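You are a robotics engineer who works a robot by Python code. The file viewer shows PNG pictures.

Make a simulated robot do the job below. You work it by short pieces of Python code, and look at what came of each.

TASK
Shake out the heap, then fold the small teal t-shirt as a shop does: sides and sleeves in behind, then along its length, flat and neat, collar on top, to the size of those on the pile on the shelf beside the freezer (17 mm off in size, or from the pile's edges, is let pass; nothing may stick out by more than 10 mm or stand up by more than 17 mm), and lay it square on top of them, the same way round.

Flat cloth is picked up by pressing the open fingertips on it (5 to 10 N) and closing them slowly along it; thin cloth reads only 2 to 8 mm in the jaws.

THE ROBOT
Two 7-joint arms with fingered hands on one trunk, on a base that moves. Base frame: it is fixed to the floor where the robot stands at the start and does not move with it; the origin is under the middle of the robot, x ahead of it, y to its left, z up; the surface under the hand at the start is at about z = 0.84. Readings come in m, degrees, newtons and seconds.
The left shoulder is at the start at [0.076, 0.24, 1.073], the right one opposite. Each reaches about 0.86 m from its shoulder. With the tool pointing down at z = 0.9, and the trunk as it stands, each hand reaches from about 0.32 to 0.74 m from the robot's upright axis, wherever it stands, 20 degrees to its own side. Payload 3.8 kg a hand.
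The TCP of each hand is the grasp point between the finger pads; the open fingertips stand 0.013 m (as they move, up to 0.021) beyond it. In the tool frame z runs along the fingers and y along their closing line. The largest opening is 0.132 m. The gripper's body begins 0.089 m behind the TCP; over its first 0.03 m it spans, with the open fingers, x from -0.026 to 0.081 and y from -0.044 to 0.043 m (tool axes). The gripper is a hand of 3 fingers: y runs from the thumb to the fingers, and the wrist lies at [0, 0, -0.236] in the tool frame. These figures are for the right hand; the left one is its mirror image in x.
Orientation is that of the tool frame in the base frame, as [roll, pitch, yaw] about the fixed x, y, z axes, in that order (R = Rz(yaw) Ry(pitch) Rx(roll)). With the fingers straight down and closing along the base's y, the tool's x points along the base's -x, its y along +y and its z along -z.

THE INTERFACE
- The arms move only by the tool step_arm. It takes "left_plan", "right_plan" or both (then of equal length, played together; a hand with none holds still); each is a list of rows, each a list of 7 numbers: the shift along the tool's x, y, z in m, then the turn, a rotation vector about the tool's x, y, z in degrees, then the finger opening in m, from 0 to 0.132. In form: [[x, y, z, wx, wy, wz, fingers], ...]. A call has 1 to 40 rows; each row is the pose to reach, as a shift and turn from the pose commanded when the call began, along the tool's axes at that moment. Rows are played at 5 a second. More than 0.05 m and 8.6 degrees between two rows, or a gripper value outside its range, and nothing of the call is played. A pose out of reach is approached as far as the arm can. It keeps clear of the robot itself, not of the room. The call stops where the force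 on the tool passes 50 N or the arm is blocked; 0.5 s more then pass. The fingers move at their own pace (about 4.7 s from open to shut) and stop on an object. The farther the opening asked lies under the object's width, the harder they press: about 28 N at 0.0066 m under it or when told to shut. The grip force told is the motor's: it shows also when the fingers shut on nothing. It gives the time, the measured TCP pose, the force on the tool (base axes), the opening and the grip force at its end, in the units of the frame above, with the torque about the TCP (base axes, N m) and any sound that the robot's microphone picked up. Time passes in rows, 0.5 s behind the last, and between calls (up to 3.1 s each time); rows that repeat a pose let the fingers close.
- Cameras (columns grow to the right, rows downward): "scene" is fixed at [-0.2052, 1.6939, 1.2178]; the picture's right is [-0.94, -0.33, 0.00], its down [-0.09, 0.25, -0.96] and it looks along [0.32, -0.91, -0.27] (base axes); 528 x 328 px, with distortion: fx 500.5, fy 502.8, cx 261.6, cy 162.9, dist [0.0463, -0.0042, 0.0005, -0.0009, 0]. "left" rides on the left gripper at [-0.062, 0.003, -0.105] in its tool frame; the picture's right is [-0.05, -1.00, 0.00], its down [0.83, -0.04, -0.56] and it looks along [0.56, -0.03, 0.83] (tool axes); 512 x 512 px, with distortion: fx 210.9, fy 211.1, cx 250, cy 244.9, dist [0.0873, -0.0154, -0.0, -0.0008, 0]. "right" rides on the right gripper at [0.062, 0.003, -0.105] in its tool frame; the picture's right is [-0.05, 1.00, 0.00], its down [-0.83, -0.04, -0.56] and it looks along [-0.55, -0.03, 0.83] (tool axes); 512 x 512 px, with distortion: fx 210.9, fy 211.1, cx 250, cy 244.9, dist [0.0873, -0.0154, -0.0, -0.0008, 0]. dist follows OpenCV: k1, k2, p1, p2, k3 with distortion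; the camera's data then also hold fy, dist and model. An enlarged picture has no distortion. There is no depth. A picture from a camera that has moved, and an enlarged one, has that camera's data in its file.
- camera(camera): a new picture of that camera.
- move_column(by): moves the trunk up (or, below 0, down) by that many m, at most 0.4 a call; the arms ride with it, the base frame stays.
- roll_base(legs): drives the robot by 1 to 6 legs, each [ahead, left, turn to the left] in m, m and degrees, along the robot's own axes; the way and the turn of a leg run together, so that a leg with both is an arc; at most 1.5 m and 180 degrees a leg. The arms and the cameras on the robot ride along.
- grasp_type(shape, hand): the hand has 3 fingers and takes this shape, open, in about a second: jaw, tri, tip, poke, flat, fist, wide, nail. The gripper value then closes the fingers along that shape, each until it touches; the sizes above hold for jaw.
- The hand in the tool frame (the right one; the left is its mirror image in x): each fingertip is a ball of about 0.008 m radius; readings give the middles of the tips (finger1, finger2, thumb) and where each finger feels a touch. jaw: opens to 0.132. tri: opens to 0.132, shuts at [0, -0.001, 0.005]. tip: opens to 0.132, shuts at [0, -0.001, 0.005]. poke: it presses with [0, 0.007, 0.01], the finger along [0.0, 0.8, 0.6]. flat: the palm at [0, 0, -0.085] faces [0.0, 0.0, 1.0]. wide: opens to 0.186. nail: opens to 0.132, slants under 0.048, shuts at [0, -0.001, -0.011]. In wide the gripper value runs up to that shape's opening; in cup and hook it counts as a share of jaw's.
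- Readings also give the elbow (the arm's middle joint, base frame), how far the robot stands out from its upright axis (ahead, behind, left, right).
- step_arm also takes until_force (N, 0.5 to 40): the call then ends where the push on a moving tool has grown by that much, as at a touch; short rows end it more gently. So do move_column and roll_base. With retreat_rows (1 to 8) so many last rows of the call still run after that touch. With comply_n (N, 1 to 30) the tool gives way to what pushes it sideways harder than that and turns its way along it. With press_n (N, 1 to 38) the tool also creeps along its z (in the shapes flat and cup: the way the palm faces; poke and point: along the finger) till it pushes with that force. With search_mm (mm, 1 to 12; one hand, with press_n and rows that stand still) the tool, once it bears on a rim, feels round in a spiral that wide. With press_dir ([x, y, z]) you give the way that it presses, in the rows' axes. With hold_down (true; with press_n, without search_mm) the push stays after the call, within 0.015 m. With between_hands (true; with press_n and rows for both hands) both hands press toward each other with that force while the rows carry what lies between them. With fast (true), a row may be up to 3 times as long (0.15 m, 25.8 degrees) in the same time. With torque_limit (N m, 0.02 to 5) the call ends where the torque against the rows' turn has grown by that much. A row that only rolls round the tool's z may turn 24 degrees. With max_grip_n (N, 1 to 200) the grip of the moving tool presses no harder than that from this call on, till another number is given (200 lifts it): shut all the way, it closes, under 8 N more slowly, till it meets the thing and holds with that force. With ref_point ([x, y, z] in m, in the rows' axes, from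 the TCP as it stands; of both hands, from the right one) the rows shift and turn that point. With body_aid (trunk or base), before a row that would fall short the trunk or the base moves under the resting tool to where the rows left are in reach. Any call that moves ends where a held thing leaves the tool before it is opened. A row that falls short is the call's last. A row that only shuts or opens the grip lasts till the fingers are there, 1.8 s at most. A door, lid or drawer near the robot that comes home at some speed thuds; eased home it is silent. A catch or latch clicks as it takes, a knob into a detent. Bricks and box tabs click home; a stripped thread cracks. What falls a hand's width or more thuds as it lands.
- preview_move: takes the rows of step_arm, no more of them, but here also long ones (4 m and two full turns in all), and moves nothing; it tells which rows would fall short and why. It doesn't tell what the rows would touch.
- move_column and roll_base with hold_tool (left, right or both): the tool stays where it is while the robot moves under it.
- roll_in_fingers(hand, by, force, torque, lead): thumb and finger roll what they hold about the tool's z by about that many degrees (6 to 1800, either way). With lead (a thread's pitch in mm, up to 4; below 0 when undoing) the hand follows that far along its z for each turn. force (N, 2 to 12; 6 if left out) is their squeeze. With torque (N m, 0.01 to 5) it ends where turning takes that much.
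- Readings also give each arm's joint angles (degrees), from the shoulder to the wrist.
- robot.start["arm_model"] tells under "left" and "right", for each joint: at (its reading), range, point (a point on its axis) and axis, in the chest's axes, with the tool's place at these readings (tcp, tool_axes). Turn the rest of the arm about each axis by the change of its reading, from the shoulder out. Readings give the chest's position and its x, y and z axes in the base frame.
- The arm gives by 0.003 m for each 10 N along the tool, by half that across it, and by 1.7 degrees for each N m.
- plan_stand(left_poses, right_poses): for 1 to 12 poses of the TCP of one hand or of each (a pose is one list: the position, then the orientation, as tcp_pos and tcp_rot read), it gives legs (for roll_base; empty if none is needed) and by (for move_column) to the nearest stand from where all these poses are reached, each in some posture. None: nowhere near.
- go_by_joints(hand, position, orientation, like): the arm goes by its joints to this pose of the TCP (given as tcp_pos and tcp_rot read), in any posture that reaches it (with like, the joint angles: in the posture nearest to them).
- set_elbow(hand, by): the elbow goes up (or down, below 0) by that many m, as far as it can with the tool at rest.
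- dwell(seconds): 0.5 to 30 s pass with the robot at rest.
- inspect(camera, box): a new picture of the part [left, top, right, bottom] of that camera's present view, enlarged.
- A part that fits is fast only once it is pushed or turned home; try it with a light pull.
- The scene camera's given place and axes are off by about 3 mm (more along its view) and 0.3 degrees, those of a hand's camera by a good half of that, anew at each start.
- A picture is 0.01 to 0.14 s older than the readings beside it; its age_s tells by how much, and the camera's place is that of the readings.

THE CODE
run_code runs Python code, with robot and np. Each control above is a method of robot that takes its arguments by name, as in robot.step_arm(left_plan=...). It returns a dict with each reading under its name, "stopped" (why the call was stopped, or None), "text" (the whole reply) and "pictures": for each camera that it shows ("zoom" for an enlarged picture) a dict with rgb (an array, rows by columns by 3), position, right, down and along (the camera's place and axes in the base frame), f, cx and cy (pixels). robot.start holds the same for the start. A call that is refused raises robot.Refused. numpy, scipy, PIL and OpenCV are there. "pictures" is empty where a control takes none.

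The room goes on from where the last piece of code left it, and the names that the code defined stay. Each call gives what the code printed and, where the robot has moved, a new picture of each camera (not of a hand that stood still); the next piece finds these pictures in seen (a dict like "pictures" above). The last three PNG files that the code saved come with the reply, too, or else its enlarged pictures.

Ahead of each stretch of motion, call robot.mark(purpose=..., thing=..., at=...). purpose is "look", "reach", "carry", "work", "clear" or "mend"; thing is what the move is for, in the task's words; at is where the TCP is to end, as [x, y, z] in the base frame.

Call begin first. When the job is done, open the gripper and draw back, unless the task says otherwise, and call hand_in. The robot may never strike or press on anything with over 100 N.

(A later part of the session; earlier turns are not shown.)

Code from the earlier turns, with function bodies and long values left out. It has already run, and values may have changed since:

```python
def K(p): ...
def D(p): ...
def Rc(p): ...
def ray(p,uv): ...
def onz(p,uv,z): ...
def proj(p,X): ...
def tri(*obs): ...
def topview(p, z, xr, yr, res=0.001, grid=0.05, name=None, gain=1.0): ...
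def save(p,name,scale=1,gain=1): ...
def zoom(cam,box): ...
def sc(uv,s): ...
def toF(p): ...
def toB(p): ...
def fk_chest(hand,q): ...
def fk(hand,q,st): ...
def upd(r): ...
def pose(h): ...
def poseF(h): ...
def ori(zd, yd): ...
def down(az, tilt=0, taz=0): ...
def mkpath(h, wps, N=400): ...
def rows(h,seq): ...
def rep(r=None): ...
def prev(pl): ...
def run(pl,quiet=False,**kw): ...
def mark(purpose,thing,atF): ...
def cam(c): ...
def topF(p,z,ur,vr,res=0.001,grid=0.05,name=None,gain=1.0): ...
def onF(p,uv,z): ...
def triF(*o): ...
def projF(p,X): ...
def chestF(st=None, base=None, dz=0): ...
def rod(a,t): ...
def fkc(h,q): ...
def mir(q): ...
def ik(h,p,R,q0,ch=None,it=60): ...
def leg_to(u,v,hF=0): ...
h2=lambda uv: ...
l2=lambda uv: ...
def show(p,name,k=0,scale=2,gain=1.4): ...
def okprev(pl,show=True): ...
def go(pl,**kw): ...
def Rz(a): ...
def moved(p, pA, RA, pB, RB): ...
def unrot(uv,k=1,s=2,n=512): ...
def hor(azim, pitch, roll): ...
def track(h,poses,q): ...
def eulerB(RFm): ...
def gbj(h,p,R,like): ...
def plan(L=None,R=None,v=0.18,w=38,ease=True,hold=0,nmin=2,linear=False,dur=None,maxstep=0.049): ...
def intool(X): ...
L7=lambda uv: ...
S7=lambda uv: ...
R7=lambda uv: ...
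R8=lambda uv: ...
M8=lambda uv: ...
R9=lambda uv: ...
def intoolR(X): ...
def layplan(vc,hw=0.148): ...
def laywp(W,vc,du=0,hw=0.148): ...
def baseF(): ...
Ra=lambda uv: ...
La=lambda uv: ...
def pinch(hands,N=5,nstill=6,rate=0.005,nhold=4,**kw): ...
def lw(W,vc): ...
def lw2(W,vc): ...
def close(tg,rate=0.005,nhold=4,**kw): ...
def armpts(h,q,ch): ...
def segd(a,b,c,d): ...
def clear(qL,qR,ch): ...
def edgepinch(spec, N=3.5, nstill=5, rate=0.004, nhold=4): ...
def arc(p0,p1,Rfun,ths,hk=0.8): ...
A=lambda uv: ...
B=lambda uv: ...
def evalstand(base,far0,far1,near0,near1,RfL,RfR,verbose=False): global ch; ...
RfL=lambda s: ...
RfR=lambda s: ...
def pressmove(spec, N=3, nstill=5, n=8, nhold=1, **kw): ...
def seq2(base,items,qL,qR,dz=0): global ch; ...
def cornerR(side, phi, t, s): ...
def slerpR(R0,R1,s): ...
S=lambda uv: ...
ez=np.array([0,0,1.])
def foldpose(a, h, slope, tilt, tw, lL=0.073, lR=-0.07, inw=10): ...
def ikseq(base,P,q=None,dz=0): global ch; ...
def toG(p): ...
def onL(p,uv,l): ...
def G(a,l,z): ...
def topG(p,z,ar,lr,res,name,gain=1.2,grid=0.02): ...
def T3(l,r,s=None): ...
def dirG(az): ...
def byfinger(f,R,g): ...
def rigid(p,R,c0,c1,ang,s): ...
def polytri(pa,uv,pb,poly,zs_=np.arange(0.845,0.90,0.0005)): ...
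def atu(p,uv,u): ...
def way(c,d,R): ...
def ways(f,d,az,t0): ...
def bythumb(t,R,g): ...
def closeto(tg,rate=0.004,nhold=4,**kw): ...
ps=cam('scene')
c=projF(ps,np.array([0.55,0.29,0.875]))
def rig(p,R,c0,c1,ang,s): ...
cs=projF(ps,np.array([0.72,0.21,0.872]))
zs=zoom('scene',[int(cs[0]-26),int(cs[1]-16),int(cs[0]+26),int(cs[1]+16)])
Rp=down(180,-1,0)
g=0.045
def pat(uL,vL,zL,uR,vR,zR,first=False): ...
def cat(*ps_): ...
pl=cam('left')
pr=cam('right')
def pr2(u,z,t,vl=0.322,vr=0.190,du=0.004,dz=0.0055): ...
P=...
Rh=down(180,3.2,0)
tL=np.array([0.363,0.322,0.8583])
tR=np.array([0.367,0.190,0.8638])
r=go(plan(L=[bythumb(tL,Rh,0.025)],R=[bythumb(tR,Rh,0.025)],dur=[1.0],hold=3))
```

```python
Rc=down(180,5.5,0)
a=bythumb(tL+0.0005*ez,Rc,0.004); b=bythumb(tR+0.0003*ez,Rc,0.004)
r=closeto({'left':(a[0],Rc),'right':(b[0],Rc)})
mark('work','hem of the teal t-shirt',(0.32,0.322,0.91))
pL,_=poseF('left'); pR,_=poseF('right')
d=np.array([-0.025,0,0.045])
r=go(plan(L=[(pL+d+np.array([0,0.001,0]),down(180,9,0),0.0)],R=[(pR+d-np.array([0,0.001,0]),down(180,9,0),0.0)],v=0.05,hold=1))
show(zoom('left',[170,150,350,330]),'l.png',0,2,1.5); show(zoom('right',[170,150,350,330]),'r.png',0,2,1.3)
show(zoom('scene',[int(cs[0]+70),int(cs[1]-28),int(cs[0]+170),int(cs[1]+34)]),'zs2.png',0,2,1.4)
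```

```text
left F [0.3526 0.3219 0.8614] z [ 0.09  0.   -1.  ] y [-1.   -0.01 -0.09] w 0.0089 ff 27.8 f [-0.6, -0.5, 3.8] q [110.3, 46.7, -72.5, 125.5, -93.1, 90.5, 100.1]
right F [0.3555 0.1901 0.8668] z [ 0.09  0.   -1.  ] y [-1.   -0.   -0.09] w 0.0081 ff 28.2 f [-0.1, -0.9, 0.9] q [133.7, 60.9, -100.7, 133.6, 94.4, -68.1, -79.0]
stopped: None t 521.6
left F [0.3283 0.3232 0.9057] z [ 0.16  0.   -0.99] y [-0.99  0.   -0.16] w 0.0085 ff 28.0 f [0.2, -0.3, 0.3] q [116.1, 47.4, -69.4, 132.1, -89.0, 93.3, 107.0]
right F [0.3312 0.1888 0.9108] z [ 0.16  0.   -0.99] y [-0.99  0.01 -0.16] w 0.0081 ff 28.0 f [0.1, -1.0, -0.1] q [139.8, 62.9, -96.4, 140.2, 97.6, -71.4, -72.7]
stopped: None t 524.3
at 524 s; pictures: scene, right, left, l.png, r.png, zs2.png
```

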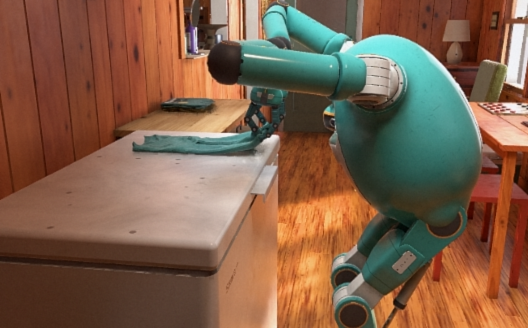

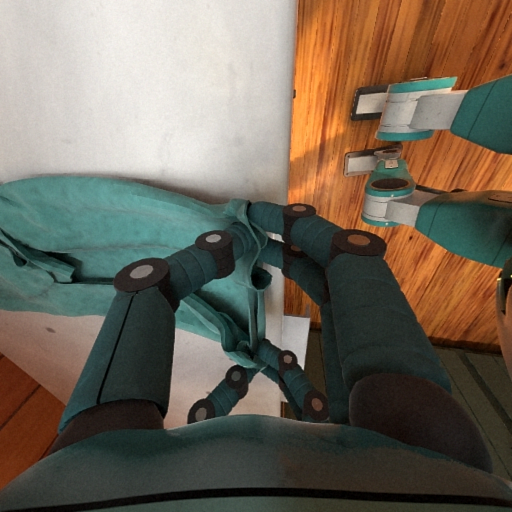

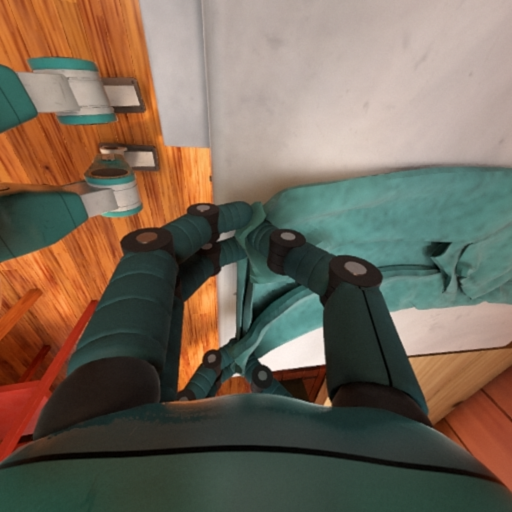

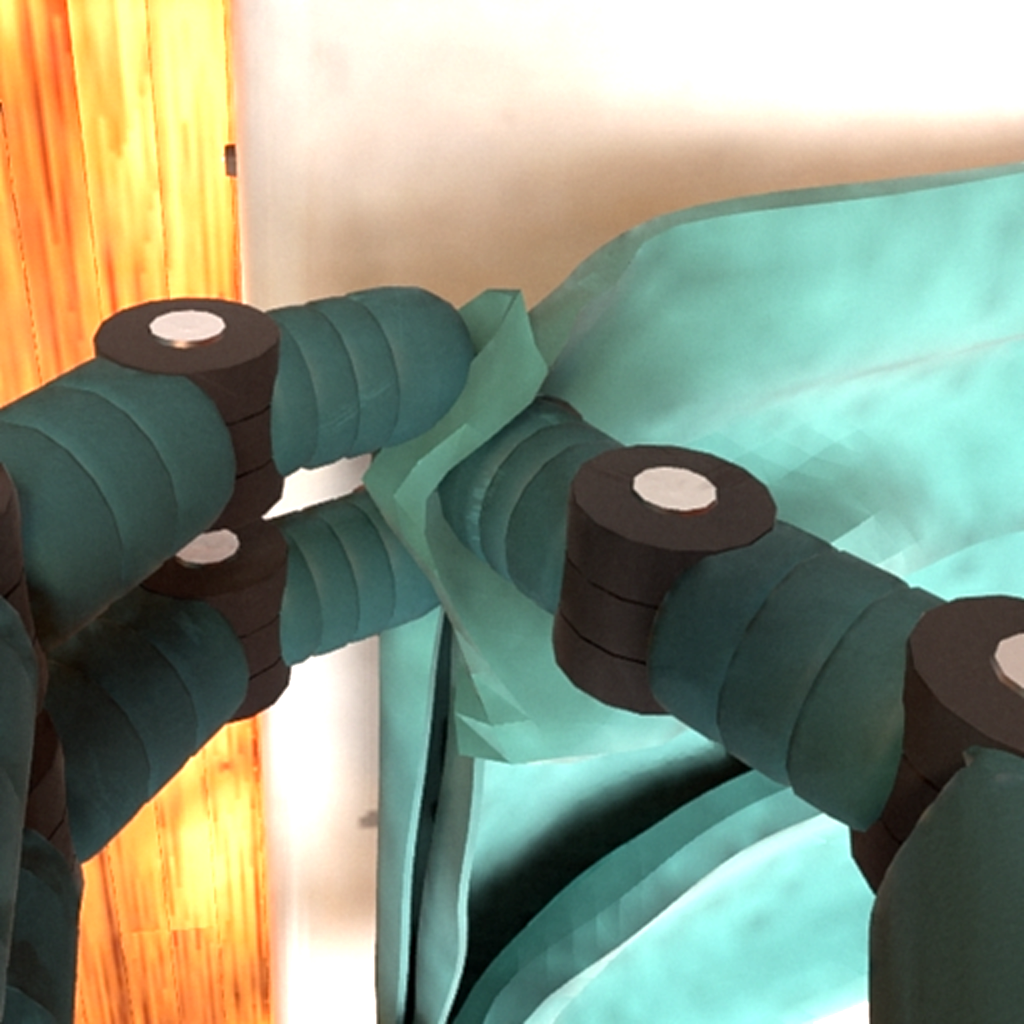

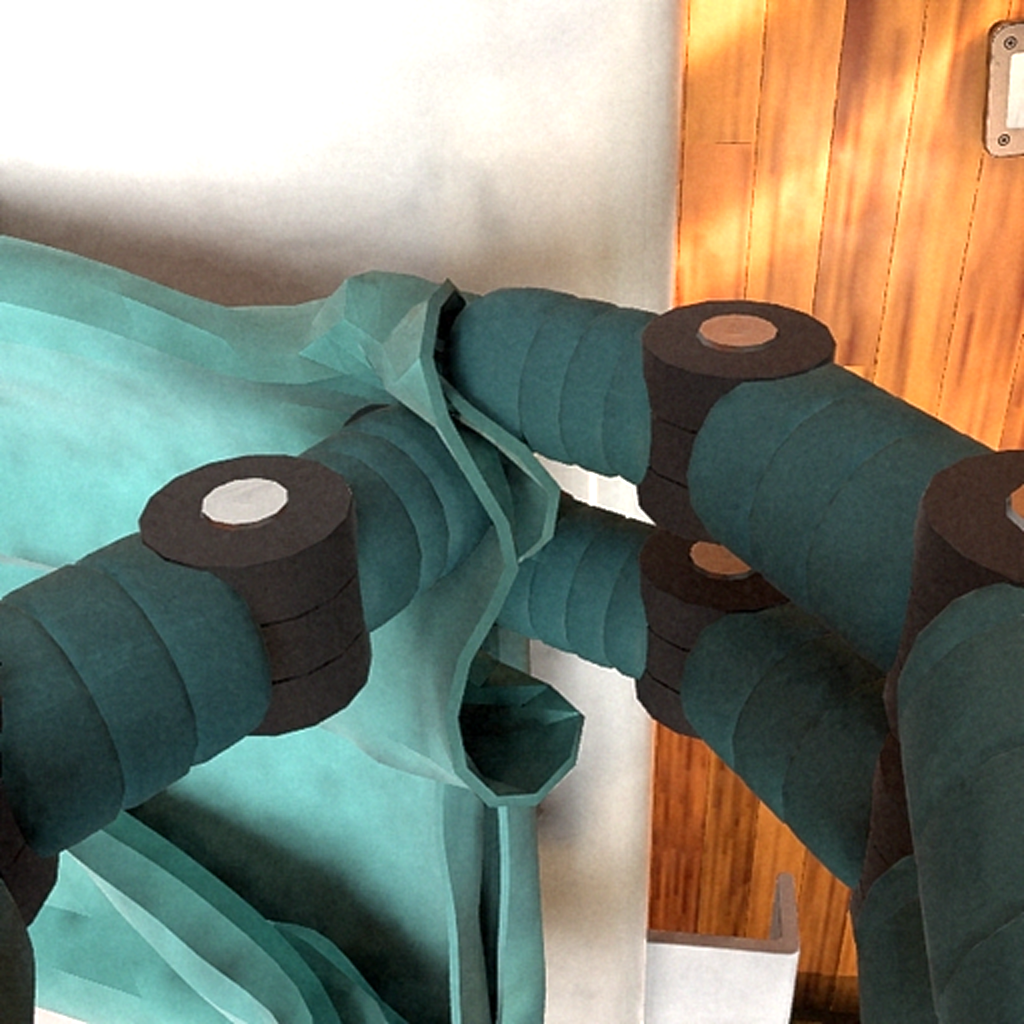

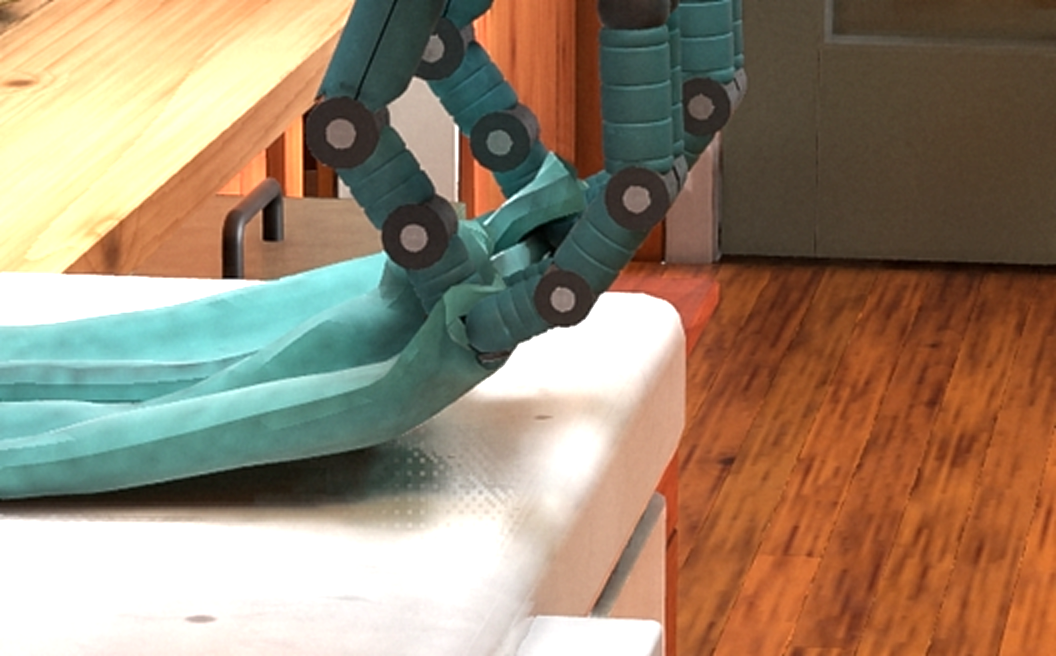

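```python
def two(u,z,t,vl=0.326,vr=0.186,du=0.003,dz=0.0055,gr=0.0):
    return (np.array([u,vl,z]),down(180,t,0),gr),(np.array([u+du,vr,z+dz]),down(180,t,0),gr)
def path(pts,**kw):
    W=[two(*q) for q in pts]
    return plan(L=[w[0] for w in W],R=[w[1] for w in W],**kw)
mark('work','hem of the teal t-shirt',(0.28,0.326,1.025))
r=go(path([(0.300,0.95,5),(0.280,1.0,5),(0.278,1.025,5)],v=0.07,hold=1))
ps=cam('scene'); c=projF(ps,np.array([0.43,0.26,0.93]))
zs=zoom('scene',[int(c[0]-90),int(c[1]-56),int(c[0]+90),int(c[1]+56)]); show(zs,'zs.png',0,2,1.4)
pl=cam('left'); pr=cam('right')
topF(pl,0.855,(0.30,0.70),(0.10,0.42),name='tl.png',gain=1.2,res=0.0005)
topF(pr,0.860,(0.30,0.70),(0.10,0.42),name='tr.png',gain=1.2,res=0.0005)
```

```text
left F [0.2776 0.3259 1.0249] z [ 0.09  0.   -1.  ] y [-1.   -0.   -0.09] w 0.0085 ff 27.9 f [0.4, -0.7, 0.5] q [128.3, 49.3, -56.2, 129.2, -64.4, 99.6, 109.8]
right F [0.2811 0.1862 1.0309] z [ 0.09  0.   -1.  ] y [-1.   -0.   -0.09] w 0.0081 ff 27.6 f [0.0, -0.4, -0.1] q [149.9, 68.4, -80.8, 135.9, 125.0, -83.4, -79.1]
stopped: None t 526.9
Traceback (most recent call last):
  File "code225", line 8, in <module>
    ps=cam('scene'); c=projF(ps,np.array([0.43,0.26,0.93]))
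                       ~~~~~^^^^^^^^^^^^^^^^^^^^^^^^^^^^^^^
  File "code8", line 86, in projF
    def projF(p,X): return proj(p,toB(X))
                           ~~~~^^^^^^^^^^
  File "code2", line 22, in proj
    c=(X-np.array(p['position']))@Rc(p).T
                                  ~~^^^
TypeError: 'numpy.ndarray' object is not callable
at 527 s; pictures: scene, right, left
```

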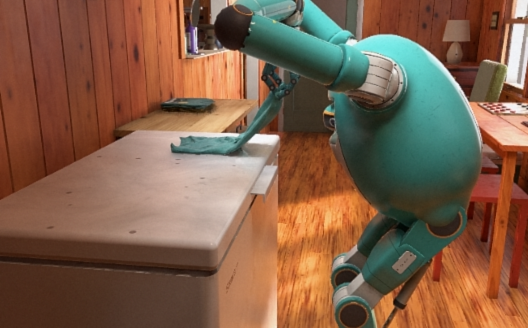

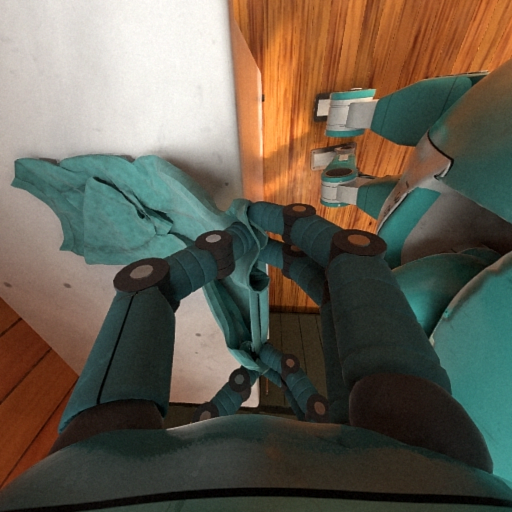

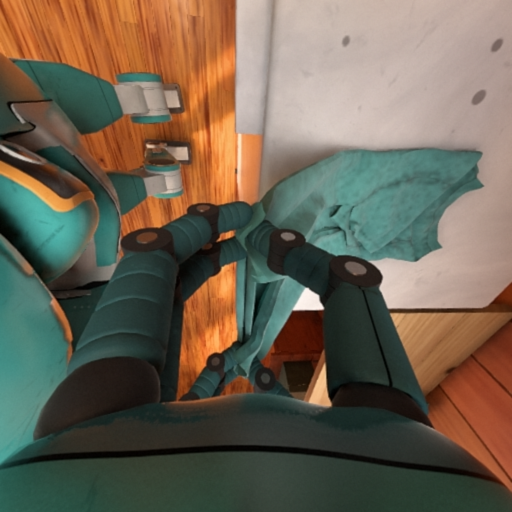

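```python
def Rc(p): return np.array([p['right'],p['down'],p['along']],float)
ps=cam('scene'); c=projF(ps,np.array([0.43,0.26,0.93])); print(c)
zs=zoom('scene',[int(c[0]-90),int(c[1]-56),int(c[0]+90),int(c[1]+56)]); show(zs,'zs.png',0,2,1.4)
pl=cam('left'); pr=cam('right')
topF(pl,0.855,(0.30,0.70),(0.10,0.42),name='tl.png',gain=1.2,res=0.0005)
topF(pr,0.860,(0.30,0.70),(0.10,0.42),name='tr.png',gain=1.2,res=0.0005)
```

```text
[230.5322 123.395 ]
at 527 s; pictures: zs.png, tl.png, tr.png
```

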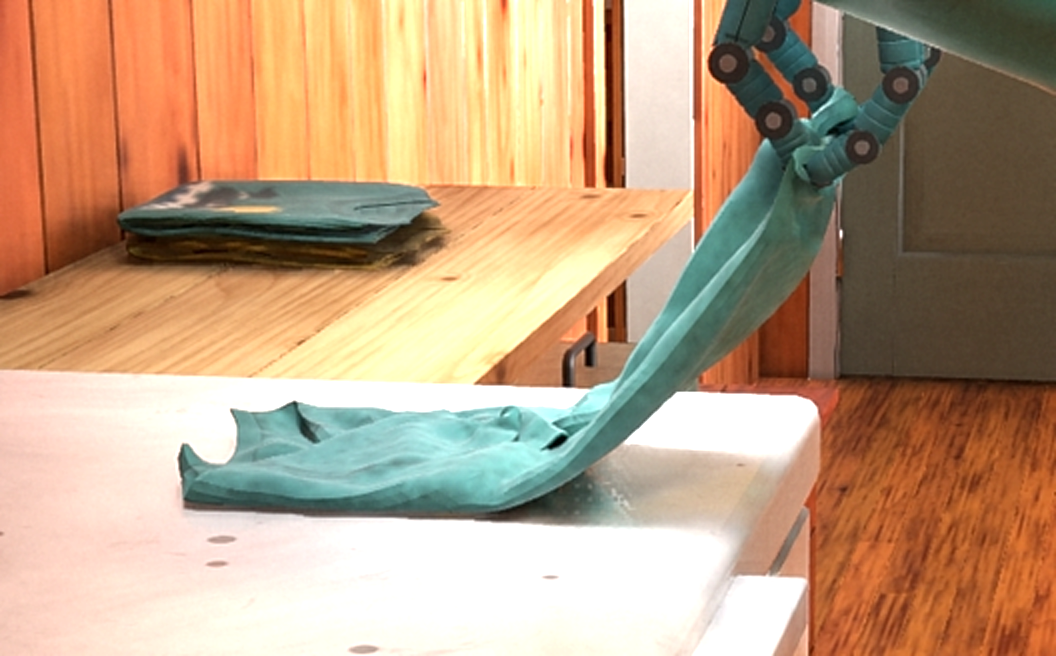

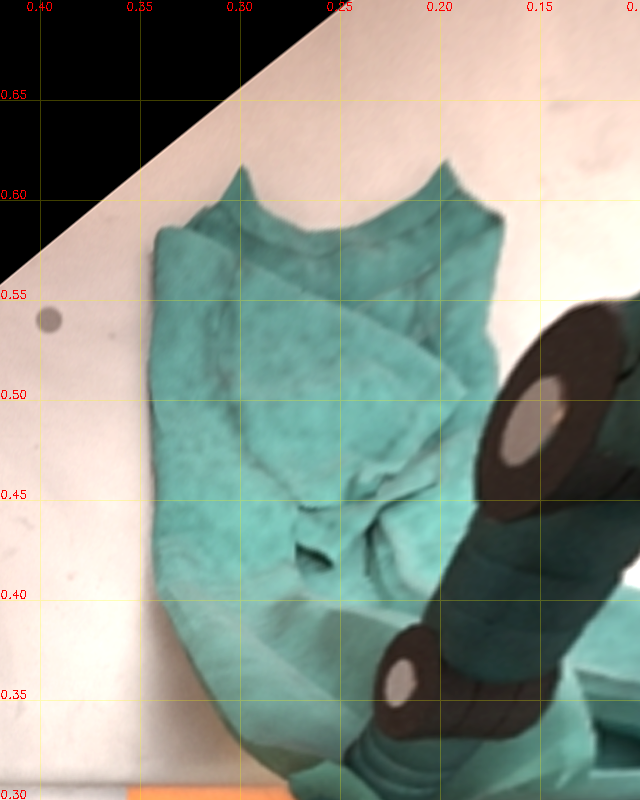

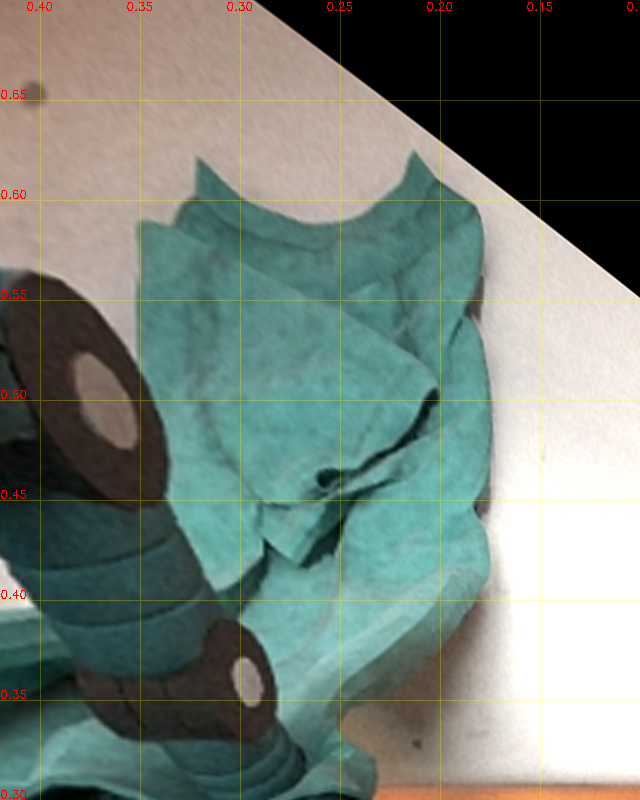

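```python
r=go(path([(0.256,1.052,5)],v=0.05,hold=1))
zs=zoom('scene',[int(c[0]-90),int(c[1]-56),int(c[0]+90),int(c[1]+56)]); show(zs,'zs.png',0,2,1.4)
pl=cam('left'); pr=cam('right')
topF(pl,0.855,(0.30,0.70),(0.10,0.42),name='tl.png',gain=1.2,res=0.0005)
topF(pr,0.860,(0.30,0.70),(0.10,0.42),name='tr.png',gain=1.2,res=0.0005)
```

```text
left F [0.2567 0.3264 1.0514] z [ 0.09  0.   -1.  ] y [-1.   -0.   -0.09] w 0.0085 ff 28.5 f [0.2, -0.6, 0.4] q [132.6, 49.1, -53.4, 128.9, -58.6, 100.6, 112.6]
right F [0.2592 0.1865 1.0575] z [ 0.09  0.   -1.  ] y [-1.   -0.   -0.09] w 0.0081 ff 28.1 f [-0.1, -0.5, -0.1] q [151.2, 68.0, -74.2, 135.2, 130.6, -87.4, -76.4]
stopped: None t 528.8
at 529 s; pictures: scene, right, left, zs.png, tl.png, tr.png
```

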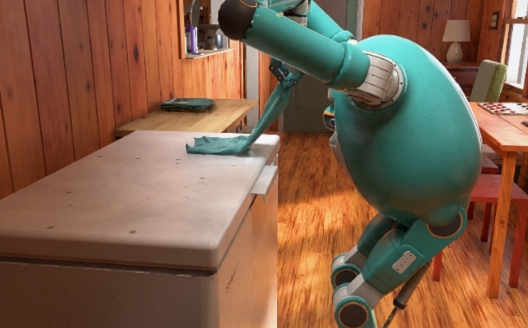

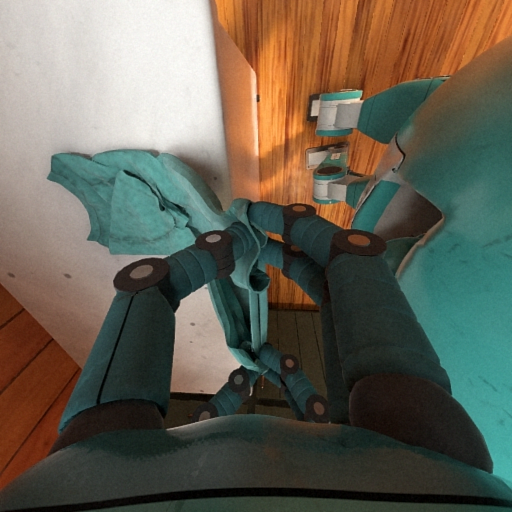

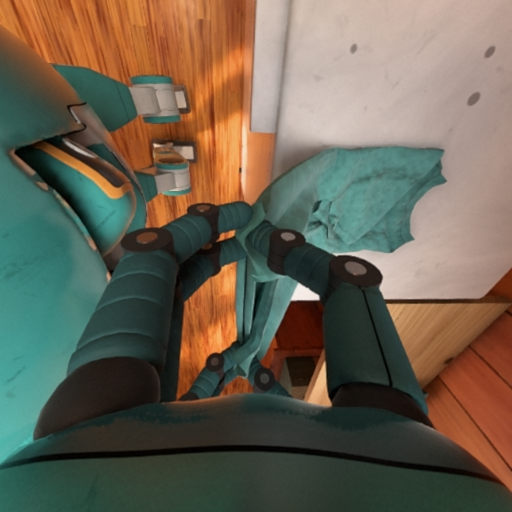

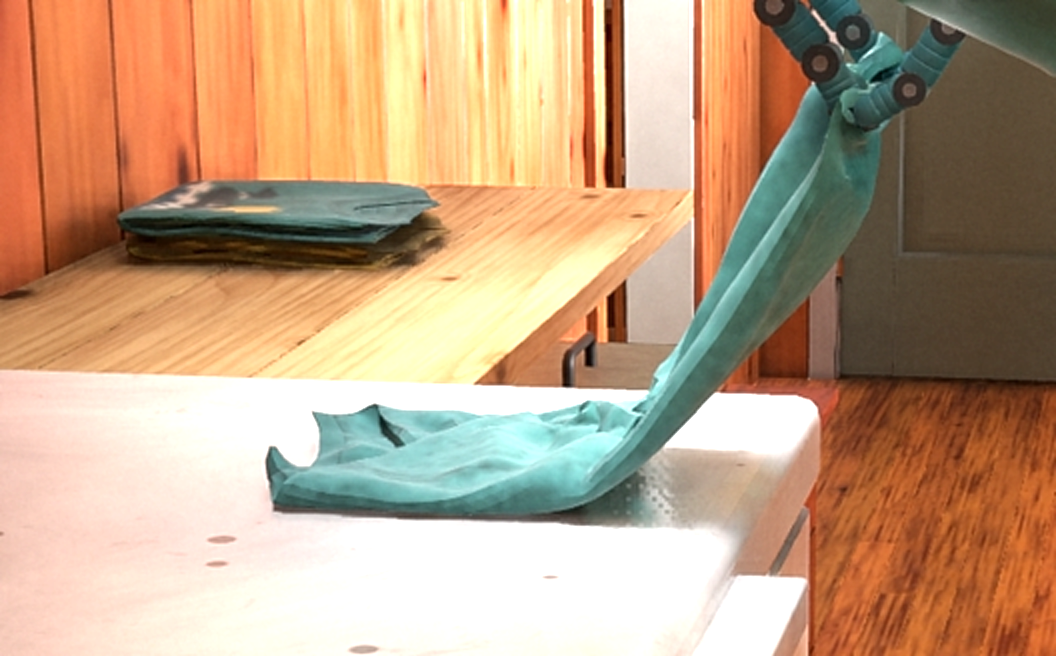

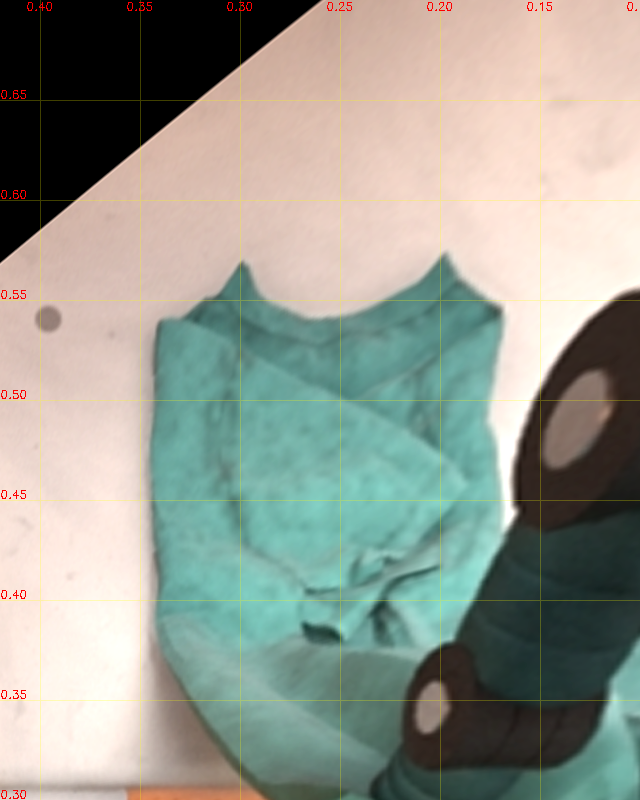

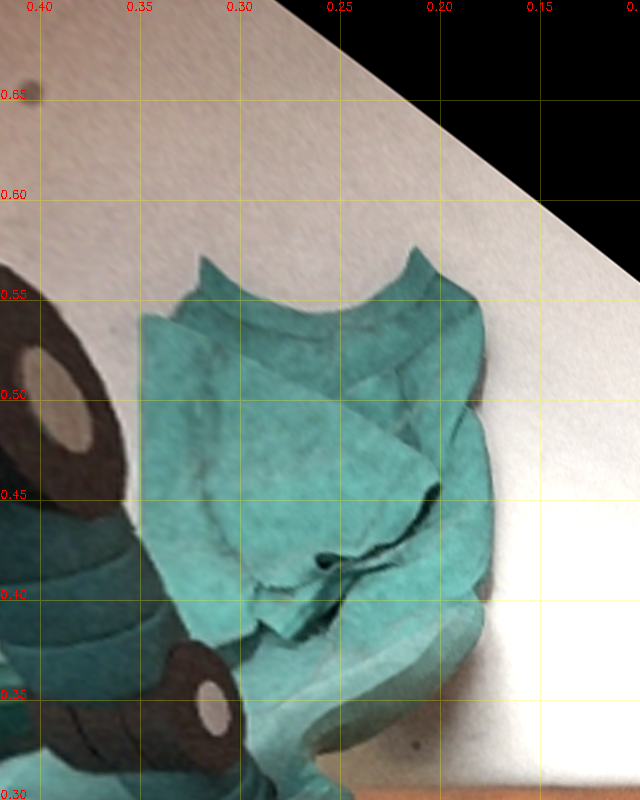

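```python
mark('work','hem of the teal t-shirt',(0.492,0.330,0.895))
pts=[(0.270,1.022,4,0.327,0.187),(0.335,1.026,0,0.329,0.189),(0.405,1.006,-7,0.330,0.190),(0.458,0.962,-14,0.330,0.190),(0.484,0.918,-20,0.330,0.190),(0.490,0.897,-22,0.330,0.190)]
r=go(path(pts,v=0.07,hold=1))
c=projF(ps,np.array([0.44,0.26,0.885]))
zs=zoom('scene',[int(c[0]-60),int(c[1]-37),int(c[0]+60),int(c[1]+37)]); show(zs,'zs.png',0,2,1.4)
pl=cam('left'); pr=cam('right')
show(pl,'l.png',0,2,1.5); show(pr,'r.png',0,2,1.4)
```

```text
left F [0.4891 0.3286 0.8968] z [-0.38 -0.01 -0.93] y [-0.93  0.    0.38] w 0.0081 ff 27.6 f [0.6, -0.9, 0.9] q [115.5, 34.2, -74.5, 64.3, -69.3, 104.5, 54.5]
right F [0.4926 0.1885 0.9018] z [-0.37 -0.01 -0.93] y [-0.93  0.    0.37] w 0.0081 ff 28.1 f [0.3, -0.1, 0.5] q [120.8, 48.6, -88.2, 75.4, 120.8, -96.6, -125.0]
stopped: None t 534.5
at 535 s; pictures: scene, right, left, zs.png, l.png, r.png
```

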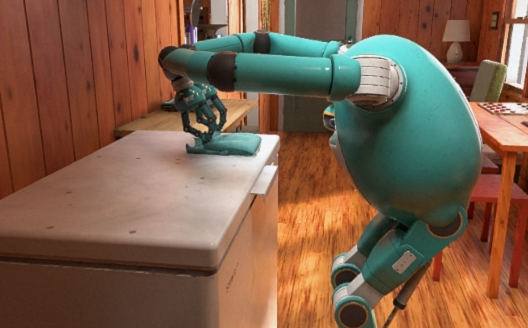

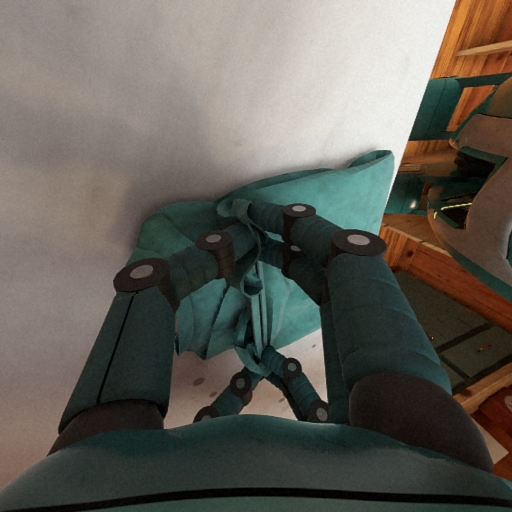

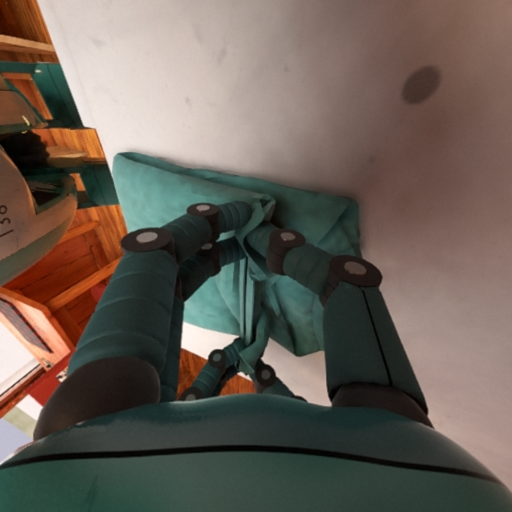

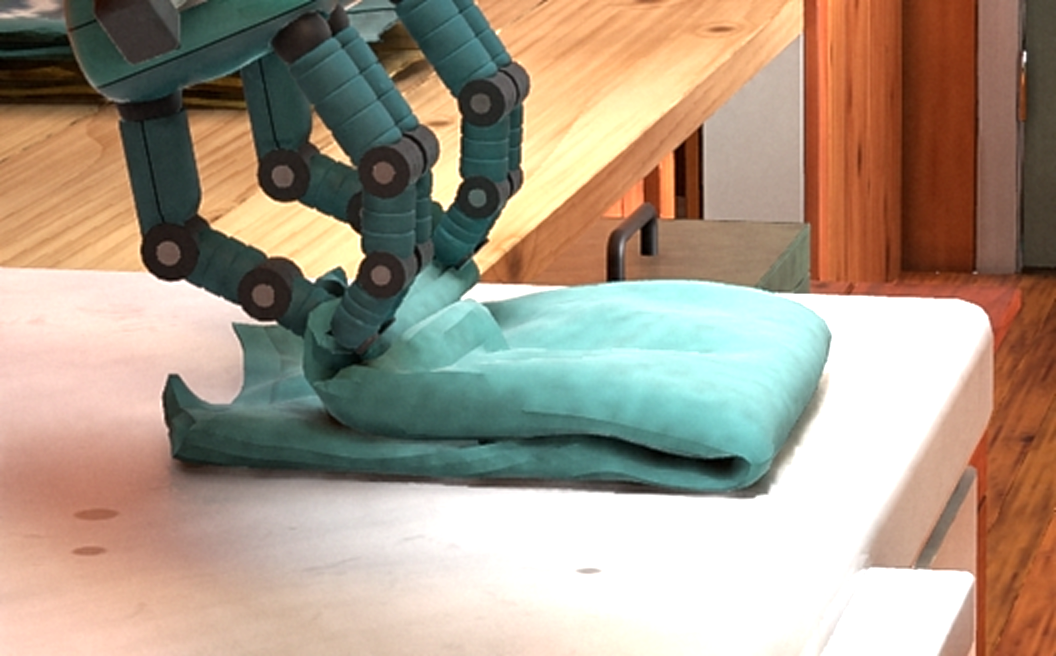

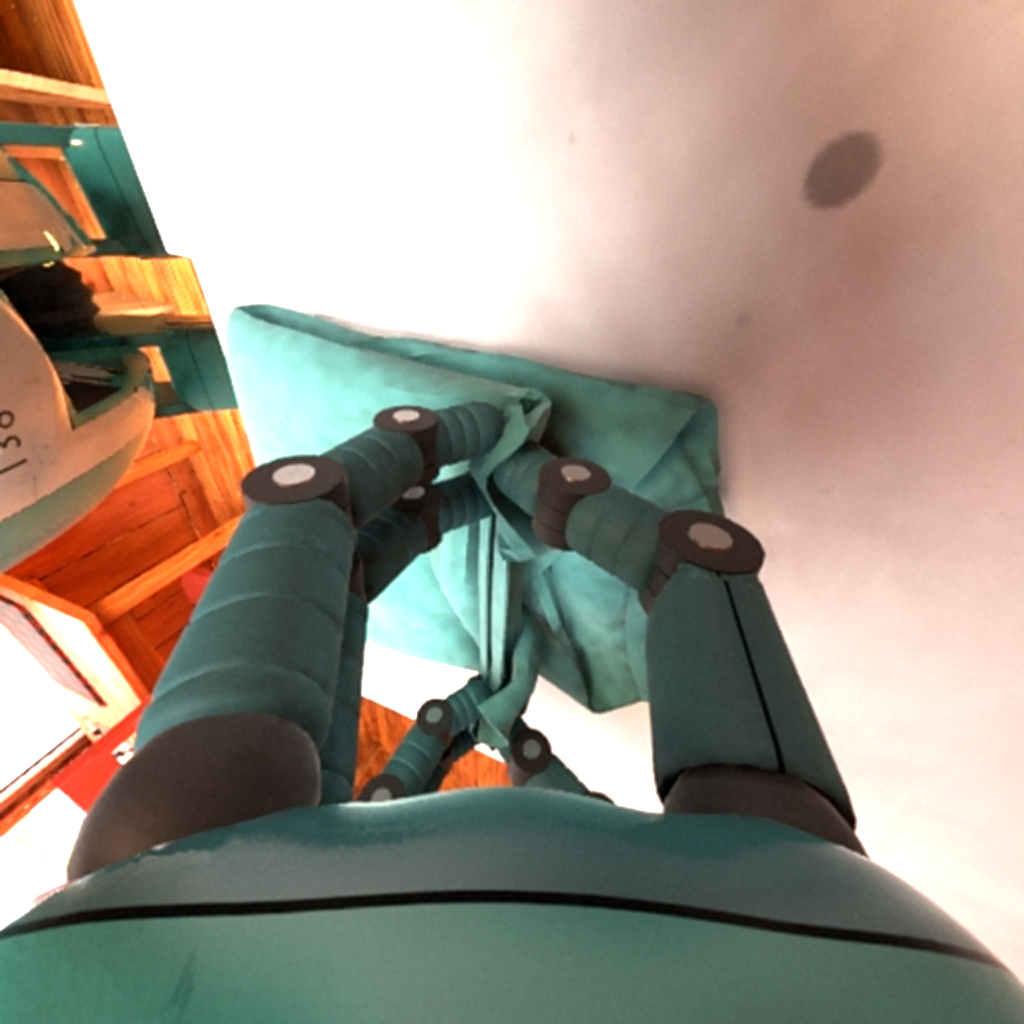

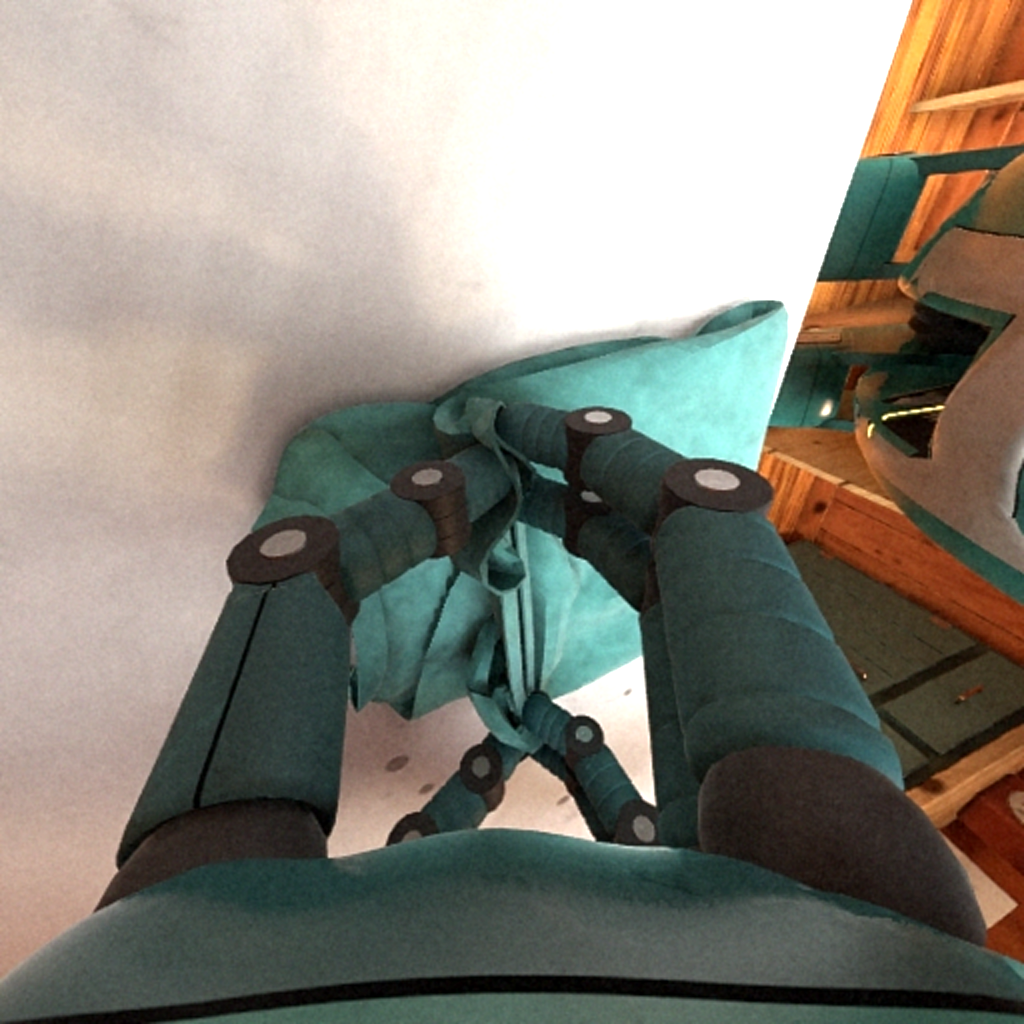

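```python
def atv(p,uv,v):
    a=onF(p,S(uv),0.85); b=onF(p,S(uv),0.90); t=(v-a[1])/(b[1]-a[1]); return np.round(a+t*(b-a),4)
print('L shoulder',atv(zs,(173,457),0.345),'fold L',atv(zs,(772,465),0.345),'fold R',atv(zs,(831,338),0.175),'neck L',atv(zs,(165,378),0.31))
print('top L',atv(zs,(600,435),0.345),'top ridge',atv(zs,(650,281),0.20), 'lid',atv(zs,(720,494),0.345))
print('tri fold L',triF((pl,S((236,308))),(zs,S((768,462)))),'tri fold R',triF((pr,S((784,306))),(zs,S((830,335)))))
print('tri shoulder L',triF((pl,S((712,400))),(zs,S((173,457)))))
```

```text
L shoulder [0.5423 0.345  0.8568] fold L [0.3415 0.345  0.8624] fold R [0.3499 0.175  0.8659] neck L [0.5554 0.31   0.8749]
top L [0.3981 0.345  0.8701] top ridge [0.4109 0.2    0.89  ] lid [0.3587 0.345  0.852 ]
tri fold L (array([0.3469, 0.3427, 0.8575]), [0.0061, 0.0061]) tri fold R (array([0.3514, 0.1694, 0.8655]), [0.0003, 0.0003])
tri shoulder L (array([0.5422, 0.3443, 0.8567]), [0.0003, 0.0003])
at 535 s; pictures: none, as the robot has not moved
```

```python
r=go(path([(0.499,0.888,-23,0.330,0.190),(0.504,0.875,-24,0.330,0.190)],v=0.03,hold=2))
print(r.get('left_mean force'),r.get('right_mean force'))
zs=zoom('scene',[int(c[0]-60),int(c[1]-37),int(c[0]+60),int(c[1]+37)]); show(zs,'zs.png',0,2,1.4)
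pl=cam('left'); pr=cam('right')
show(pl,'l.png',0,2,1.5); show(pr,'r.png',0,2,1.4)
```

```text
left F [0.5038 0.3305 0.8754] z [-0.41  0.   -0.91] y [-0.91  0.    0.41] w 0.0081 ff 27.7 f [0.6, -1.3, 1.6] q [114.6, 30.1, -76.0, 55.2, -70.6, 105.7, 48.8]
right F [0.5067 0.1901 0.8807] z [-0.41 -0.   -0.91] y [-0.91  0.    0.41] w 0.0081 ff 28.4 f [0.4, -0.5, 1.6] q [118.1, 45.0, -88.2, 67.9, 120.3, -97.9, -129.3]
stopped: None t 536.4
[0.44, -1.34, 1.5] [0.32, -0.39, 1.48]
at 536 s; pictures: scene, right, left, zs.png, l.png, r.png
```

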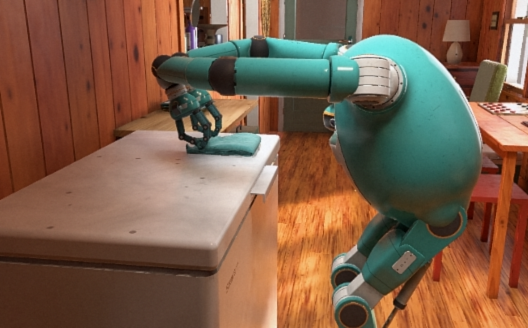

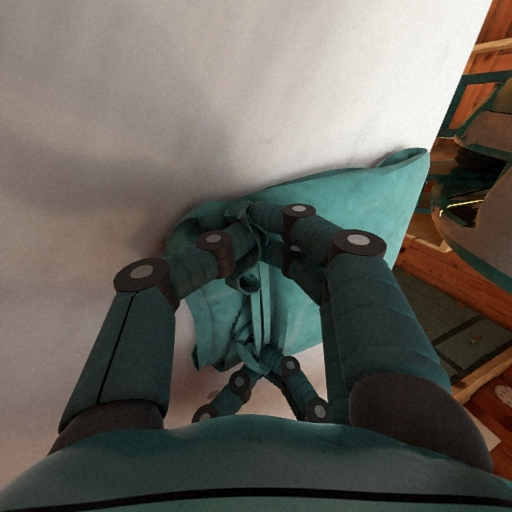

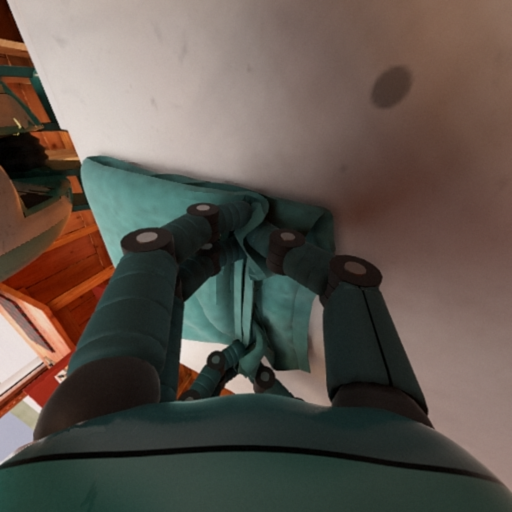

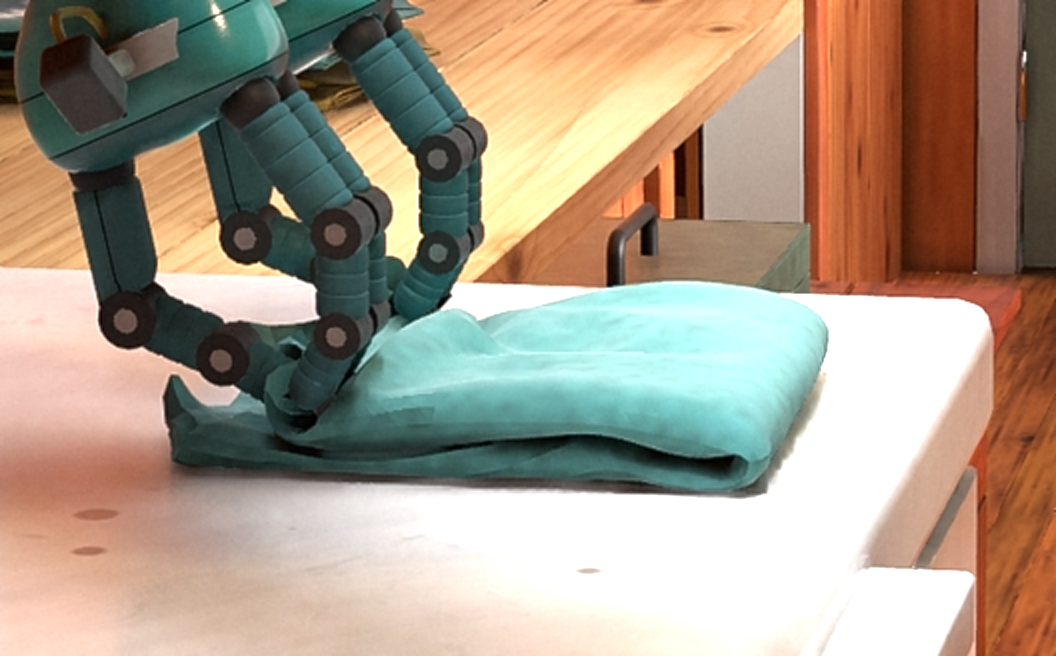

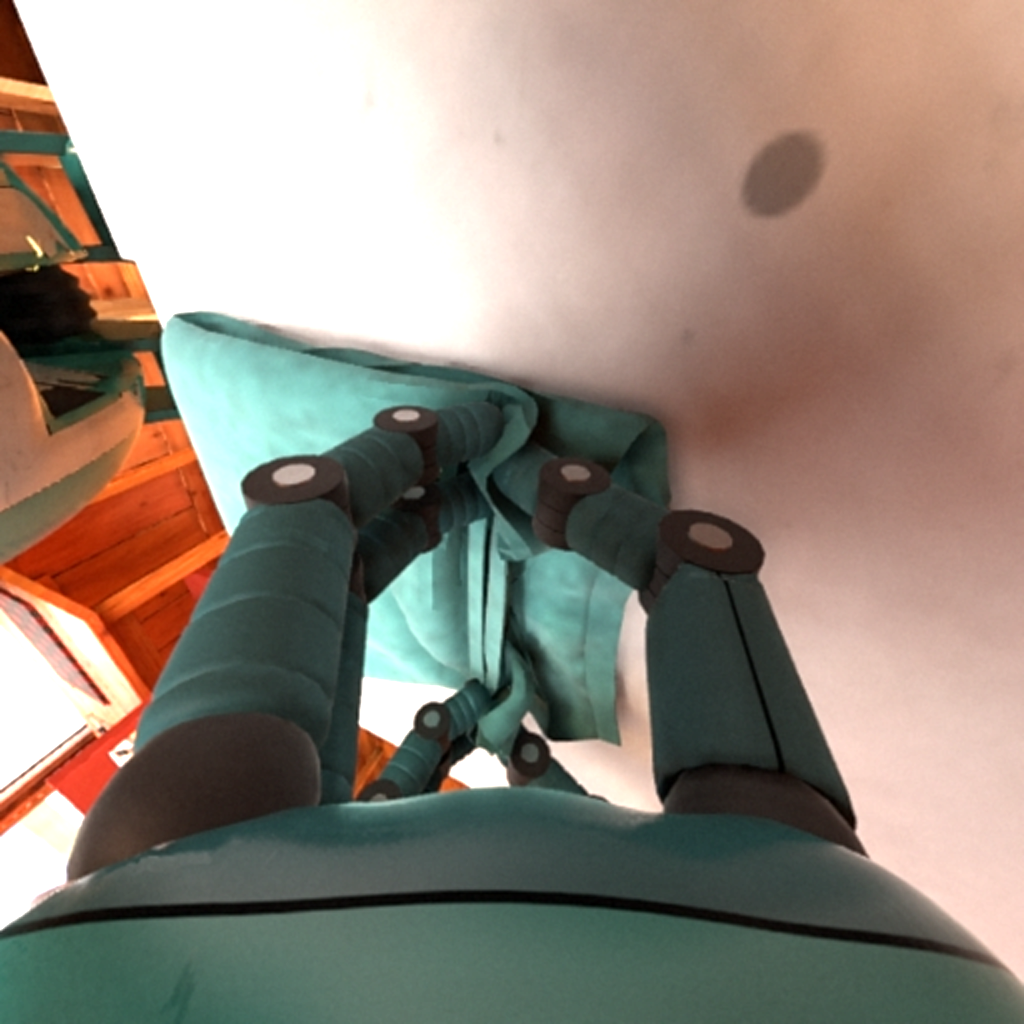

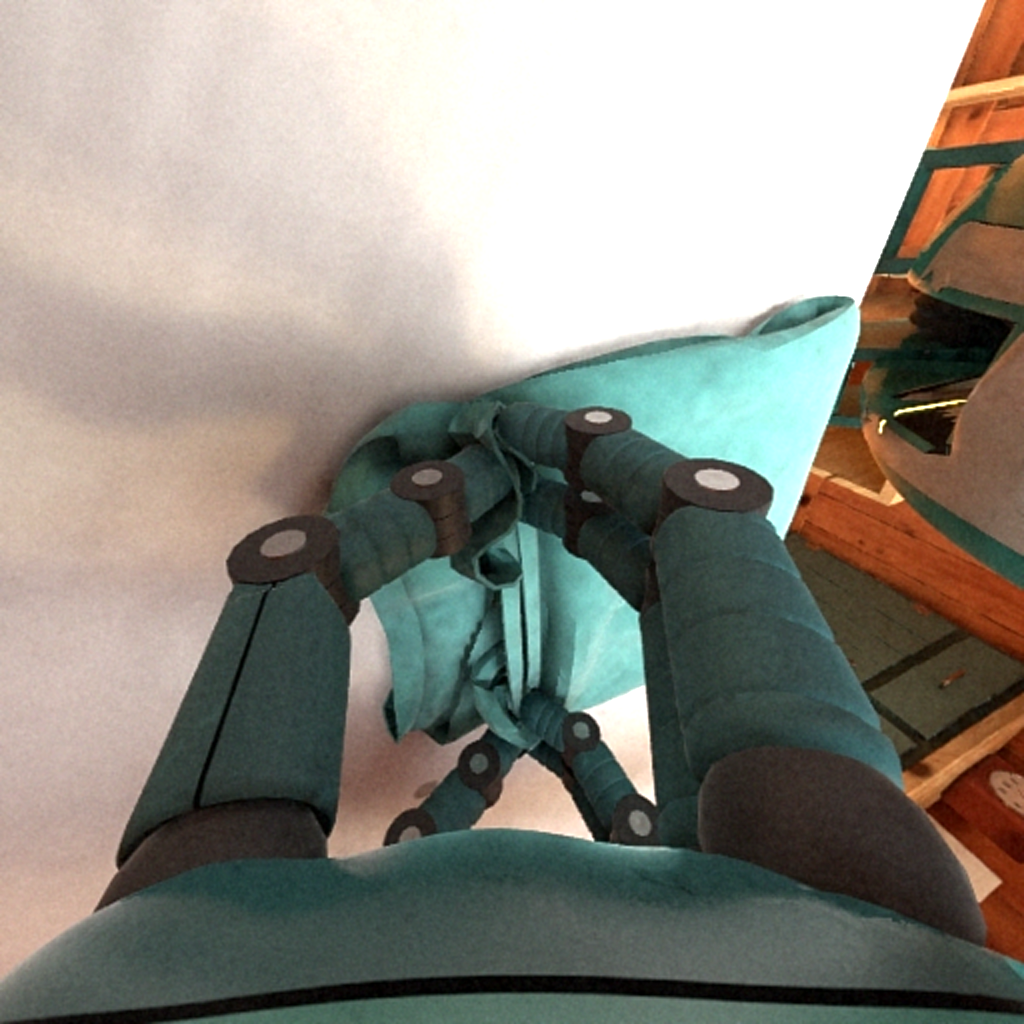

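```python
mark('clear','hem of the teal t-shirt',(0.47,0.33,0.97))
W={}
for h in ('left','right'):
    p,R=poseF(h); f=p+R@np.array([0,0.004+0.0085,0.005])
    W[h]=[byfinger(f+0.0005*ez,down(180,-12,0),0.022),byfinger(f+0.001*ez,down(180,-3,0),0.042),byfinger(f+0.035*ez+np.array([0.002,0,0]),down(180,0,0),0.05),
          (np.array([0.455,p[1]+(0.012 if h=='left' else -0.012),p[2]+0.10]),down(180,0,0),0.07)]
r=go(plan(L=W['left'],R=W['right'],dur=[0.8,0.8,0.7,1.0],hold=1))
zs=zoom('scene',[int(c[0]-60),int(c[1]-37),int(c[0]+60),int(c[1]+37)]); show(zs,'zs.png',0,2,1.4)
pl=cam('left'); pr=cam('right')
topF(pl,0.865,(0.30,0.62),(0.10,0.42),name='tl.png',gain=1.2,res=0.0004)
topF(pr,0.870,(0.30,0.62),(0.10,0.42),name='tr.png',gain=1.2,res=0.0004)
```

```text
left F [0.4548 0.3422 0.9758] z [-0. -0. -1.] y [-1. -0.  0.] w 0.0692 ff 0.1 f [0.7, -0.6, 0.5] q [124.0, 49.9, -72.2, 97.7, -75.0, 96.1, 73.5]
right F [0.4553 0.178  0.9808] z [-0.  0. -1.] y [-1. -0.  0.] w 0.0688 ff 0.1 f [0.0, -1.0, -0.1] q [132.3, 63.5, -85.4, 105.6, 112.1, -88.3, -107.1]
stopped: None t 540.6
at 541 s; pictures: scene, right, left, zs.png, tl.png, tr.png
```

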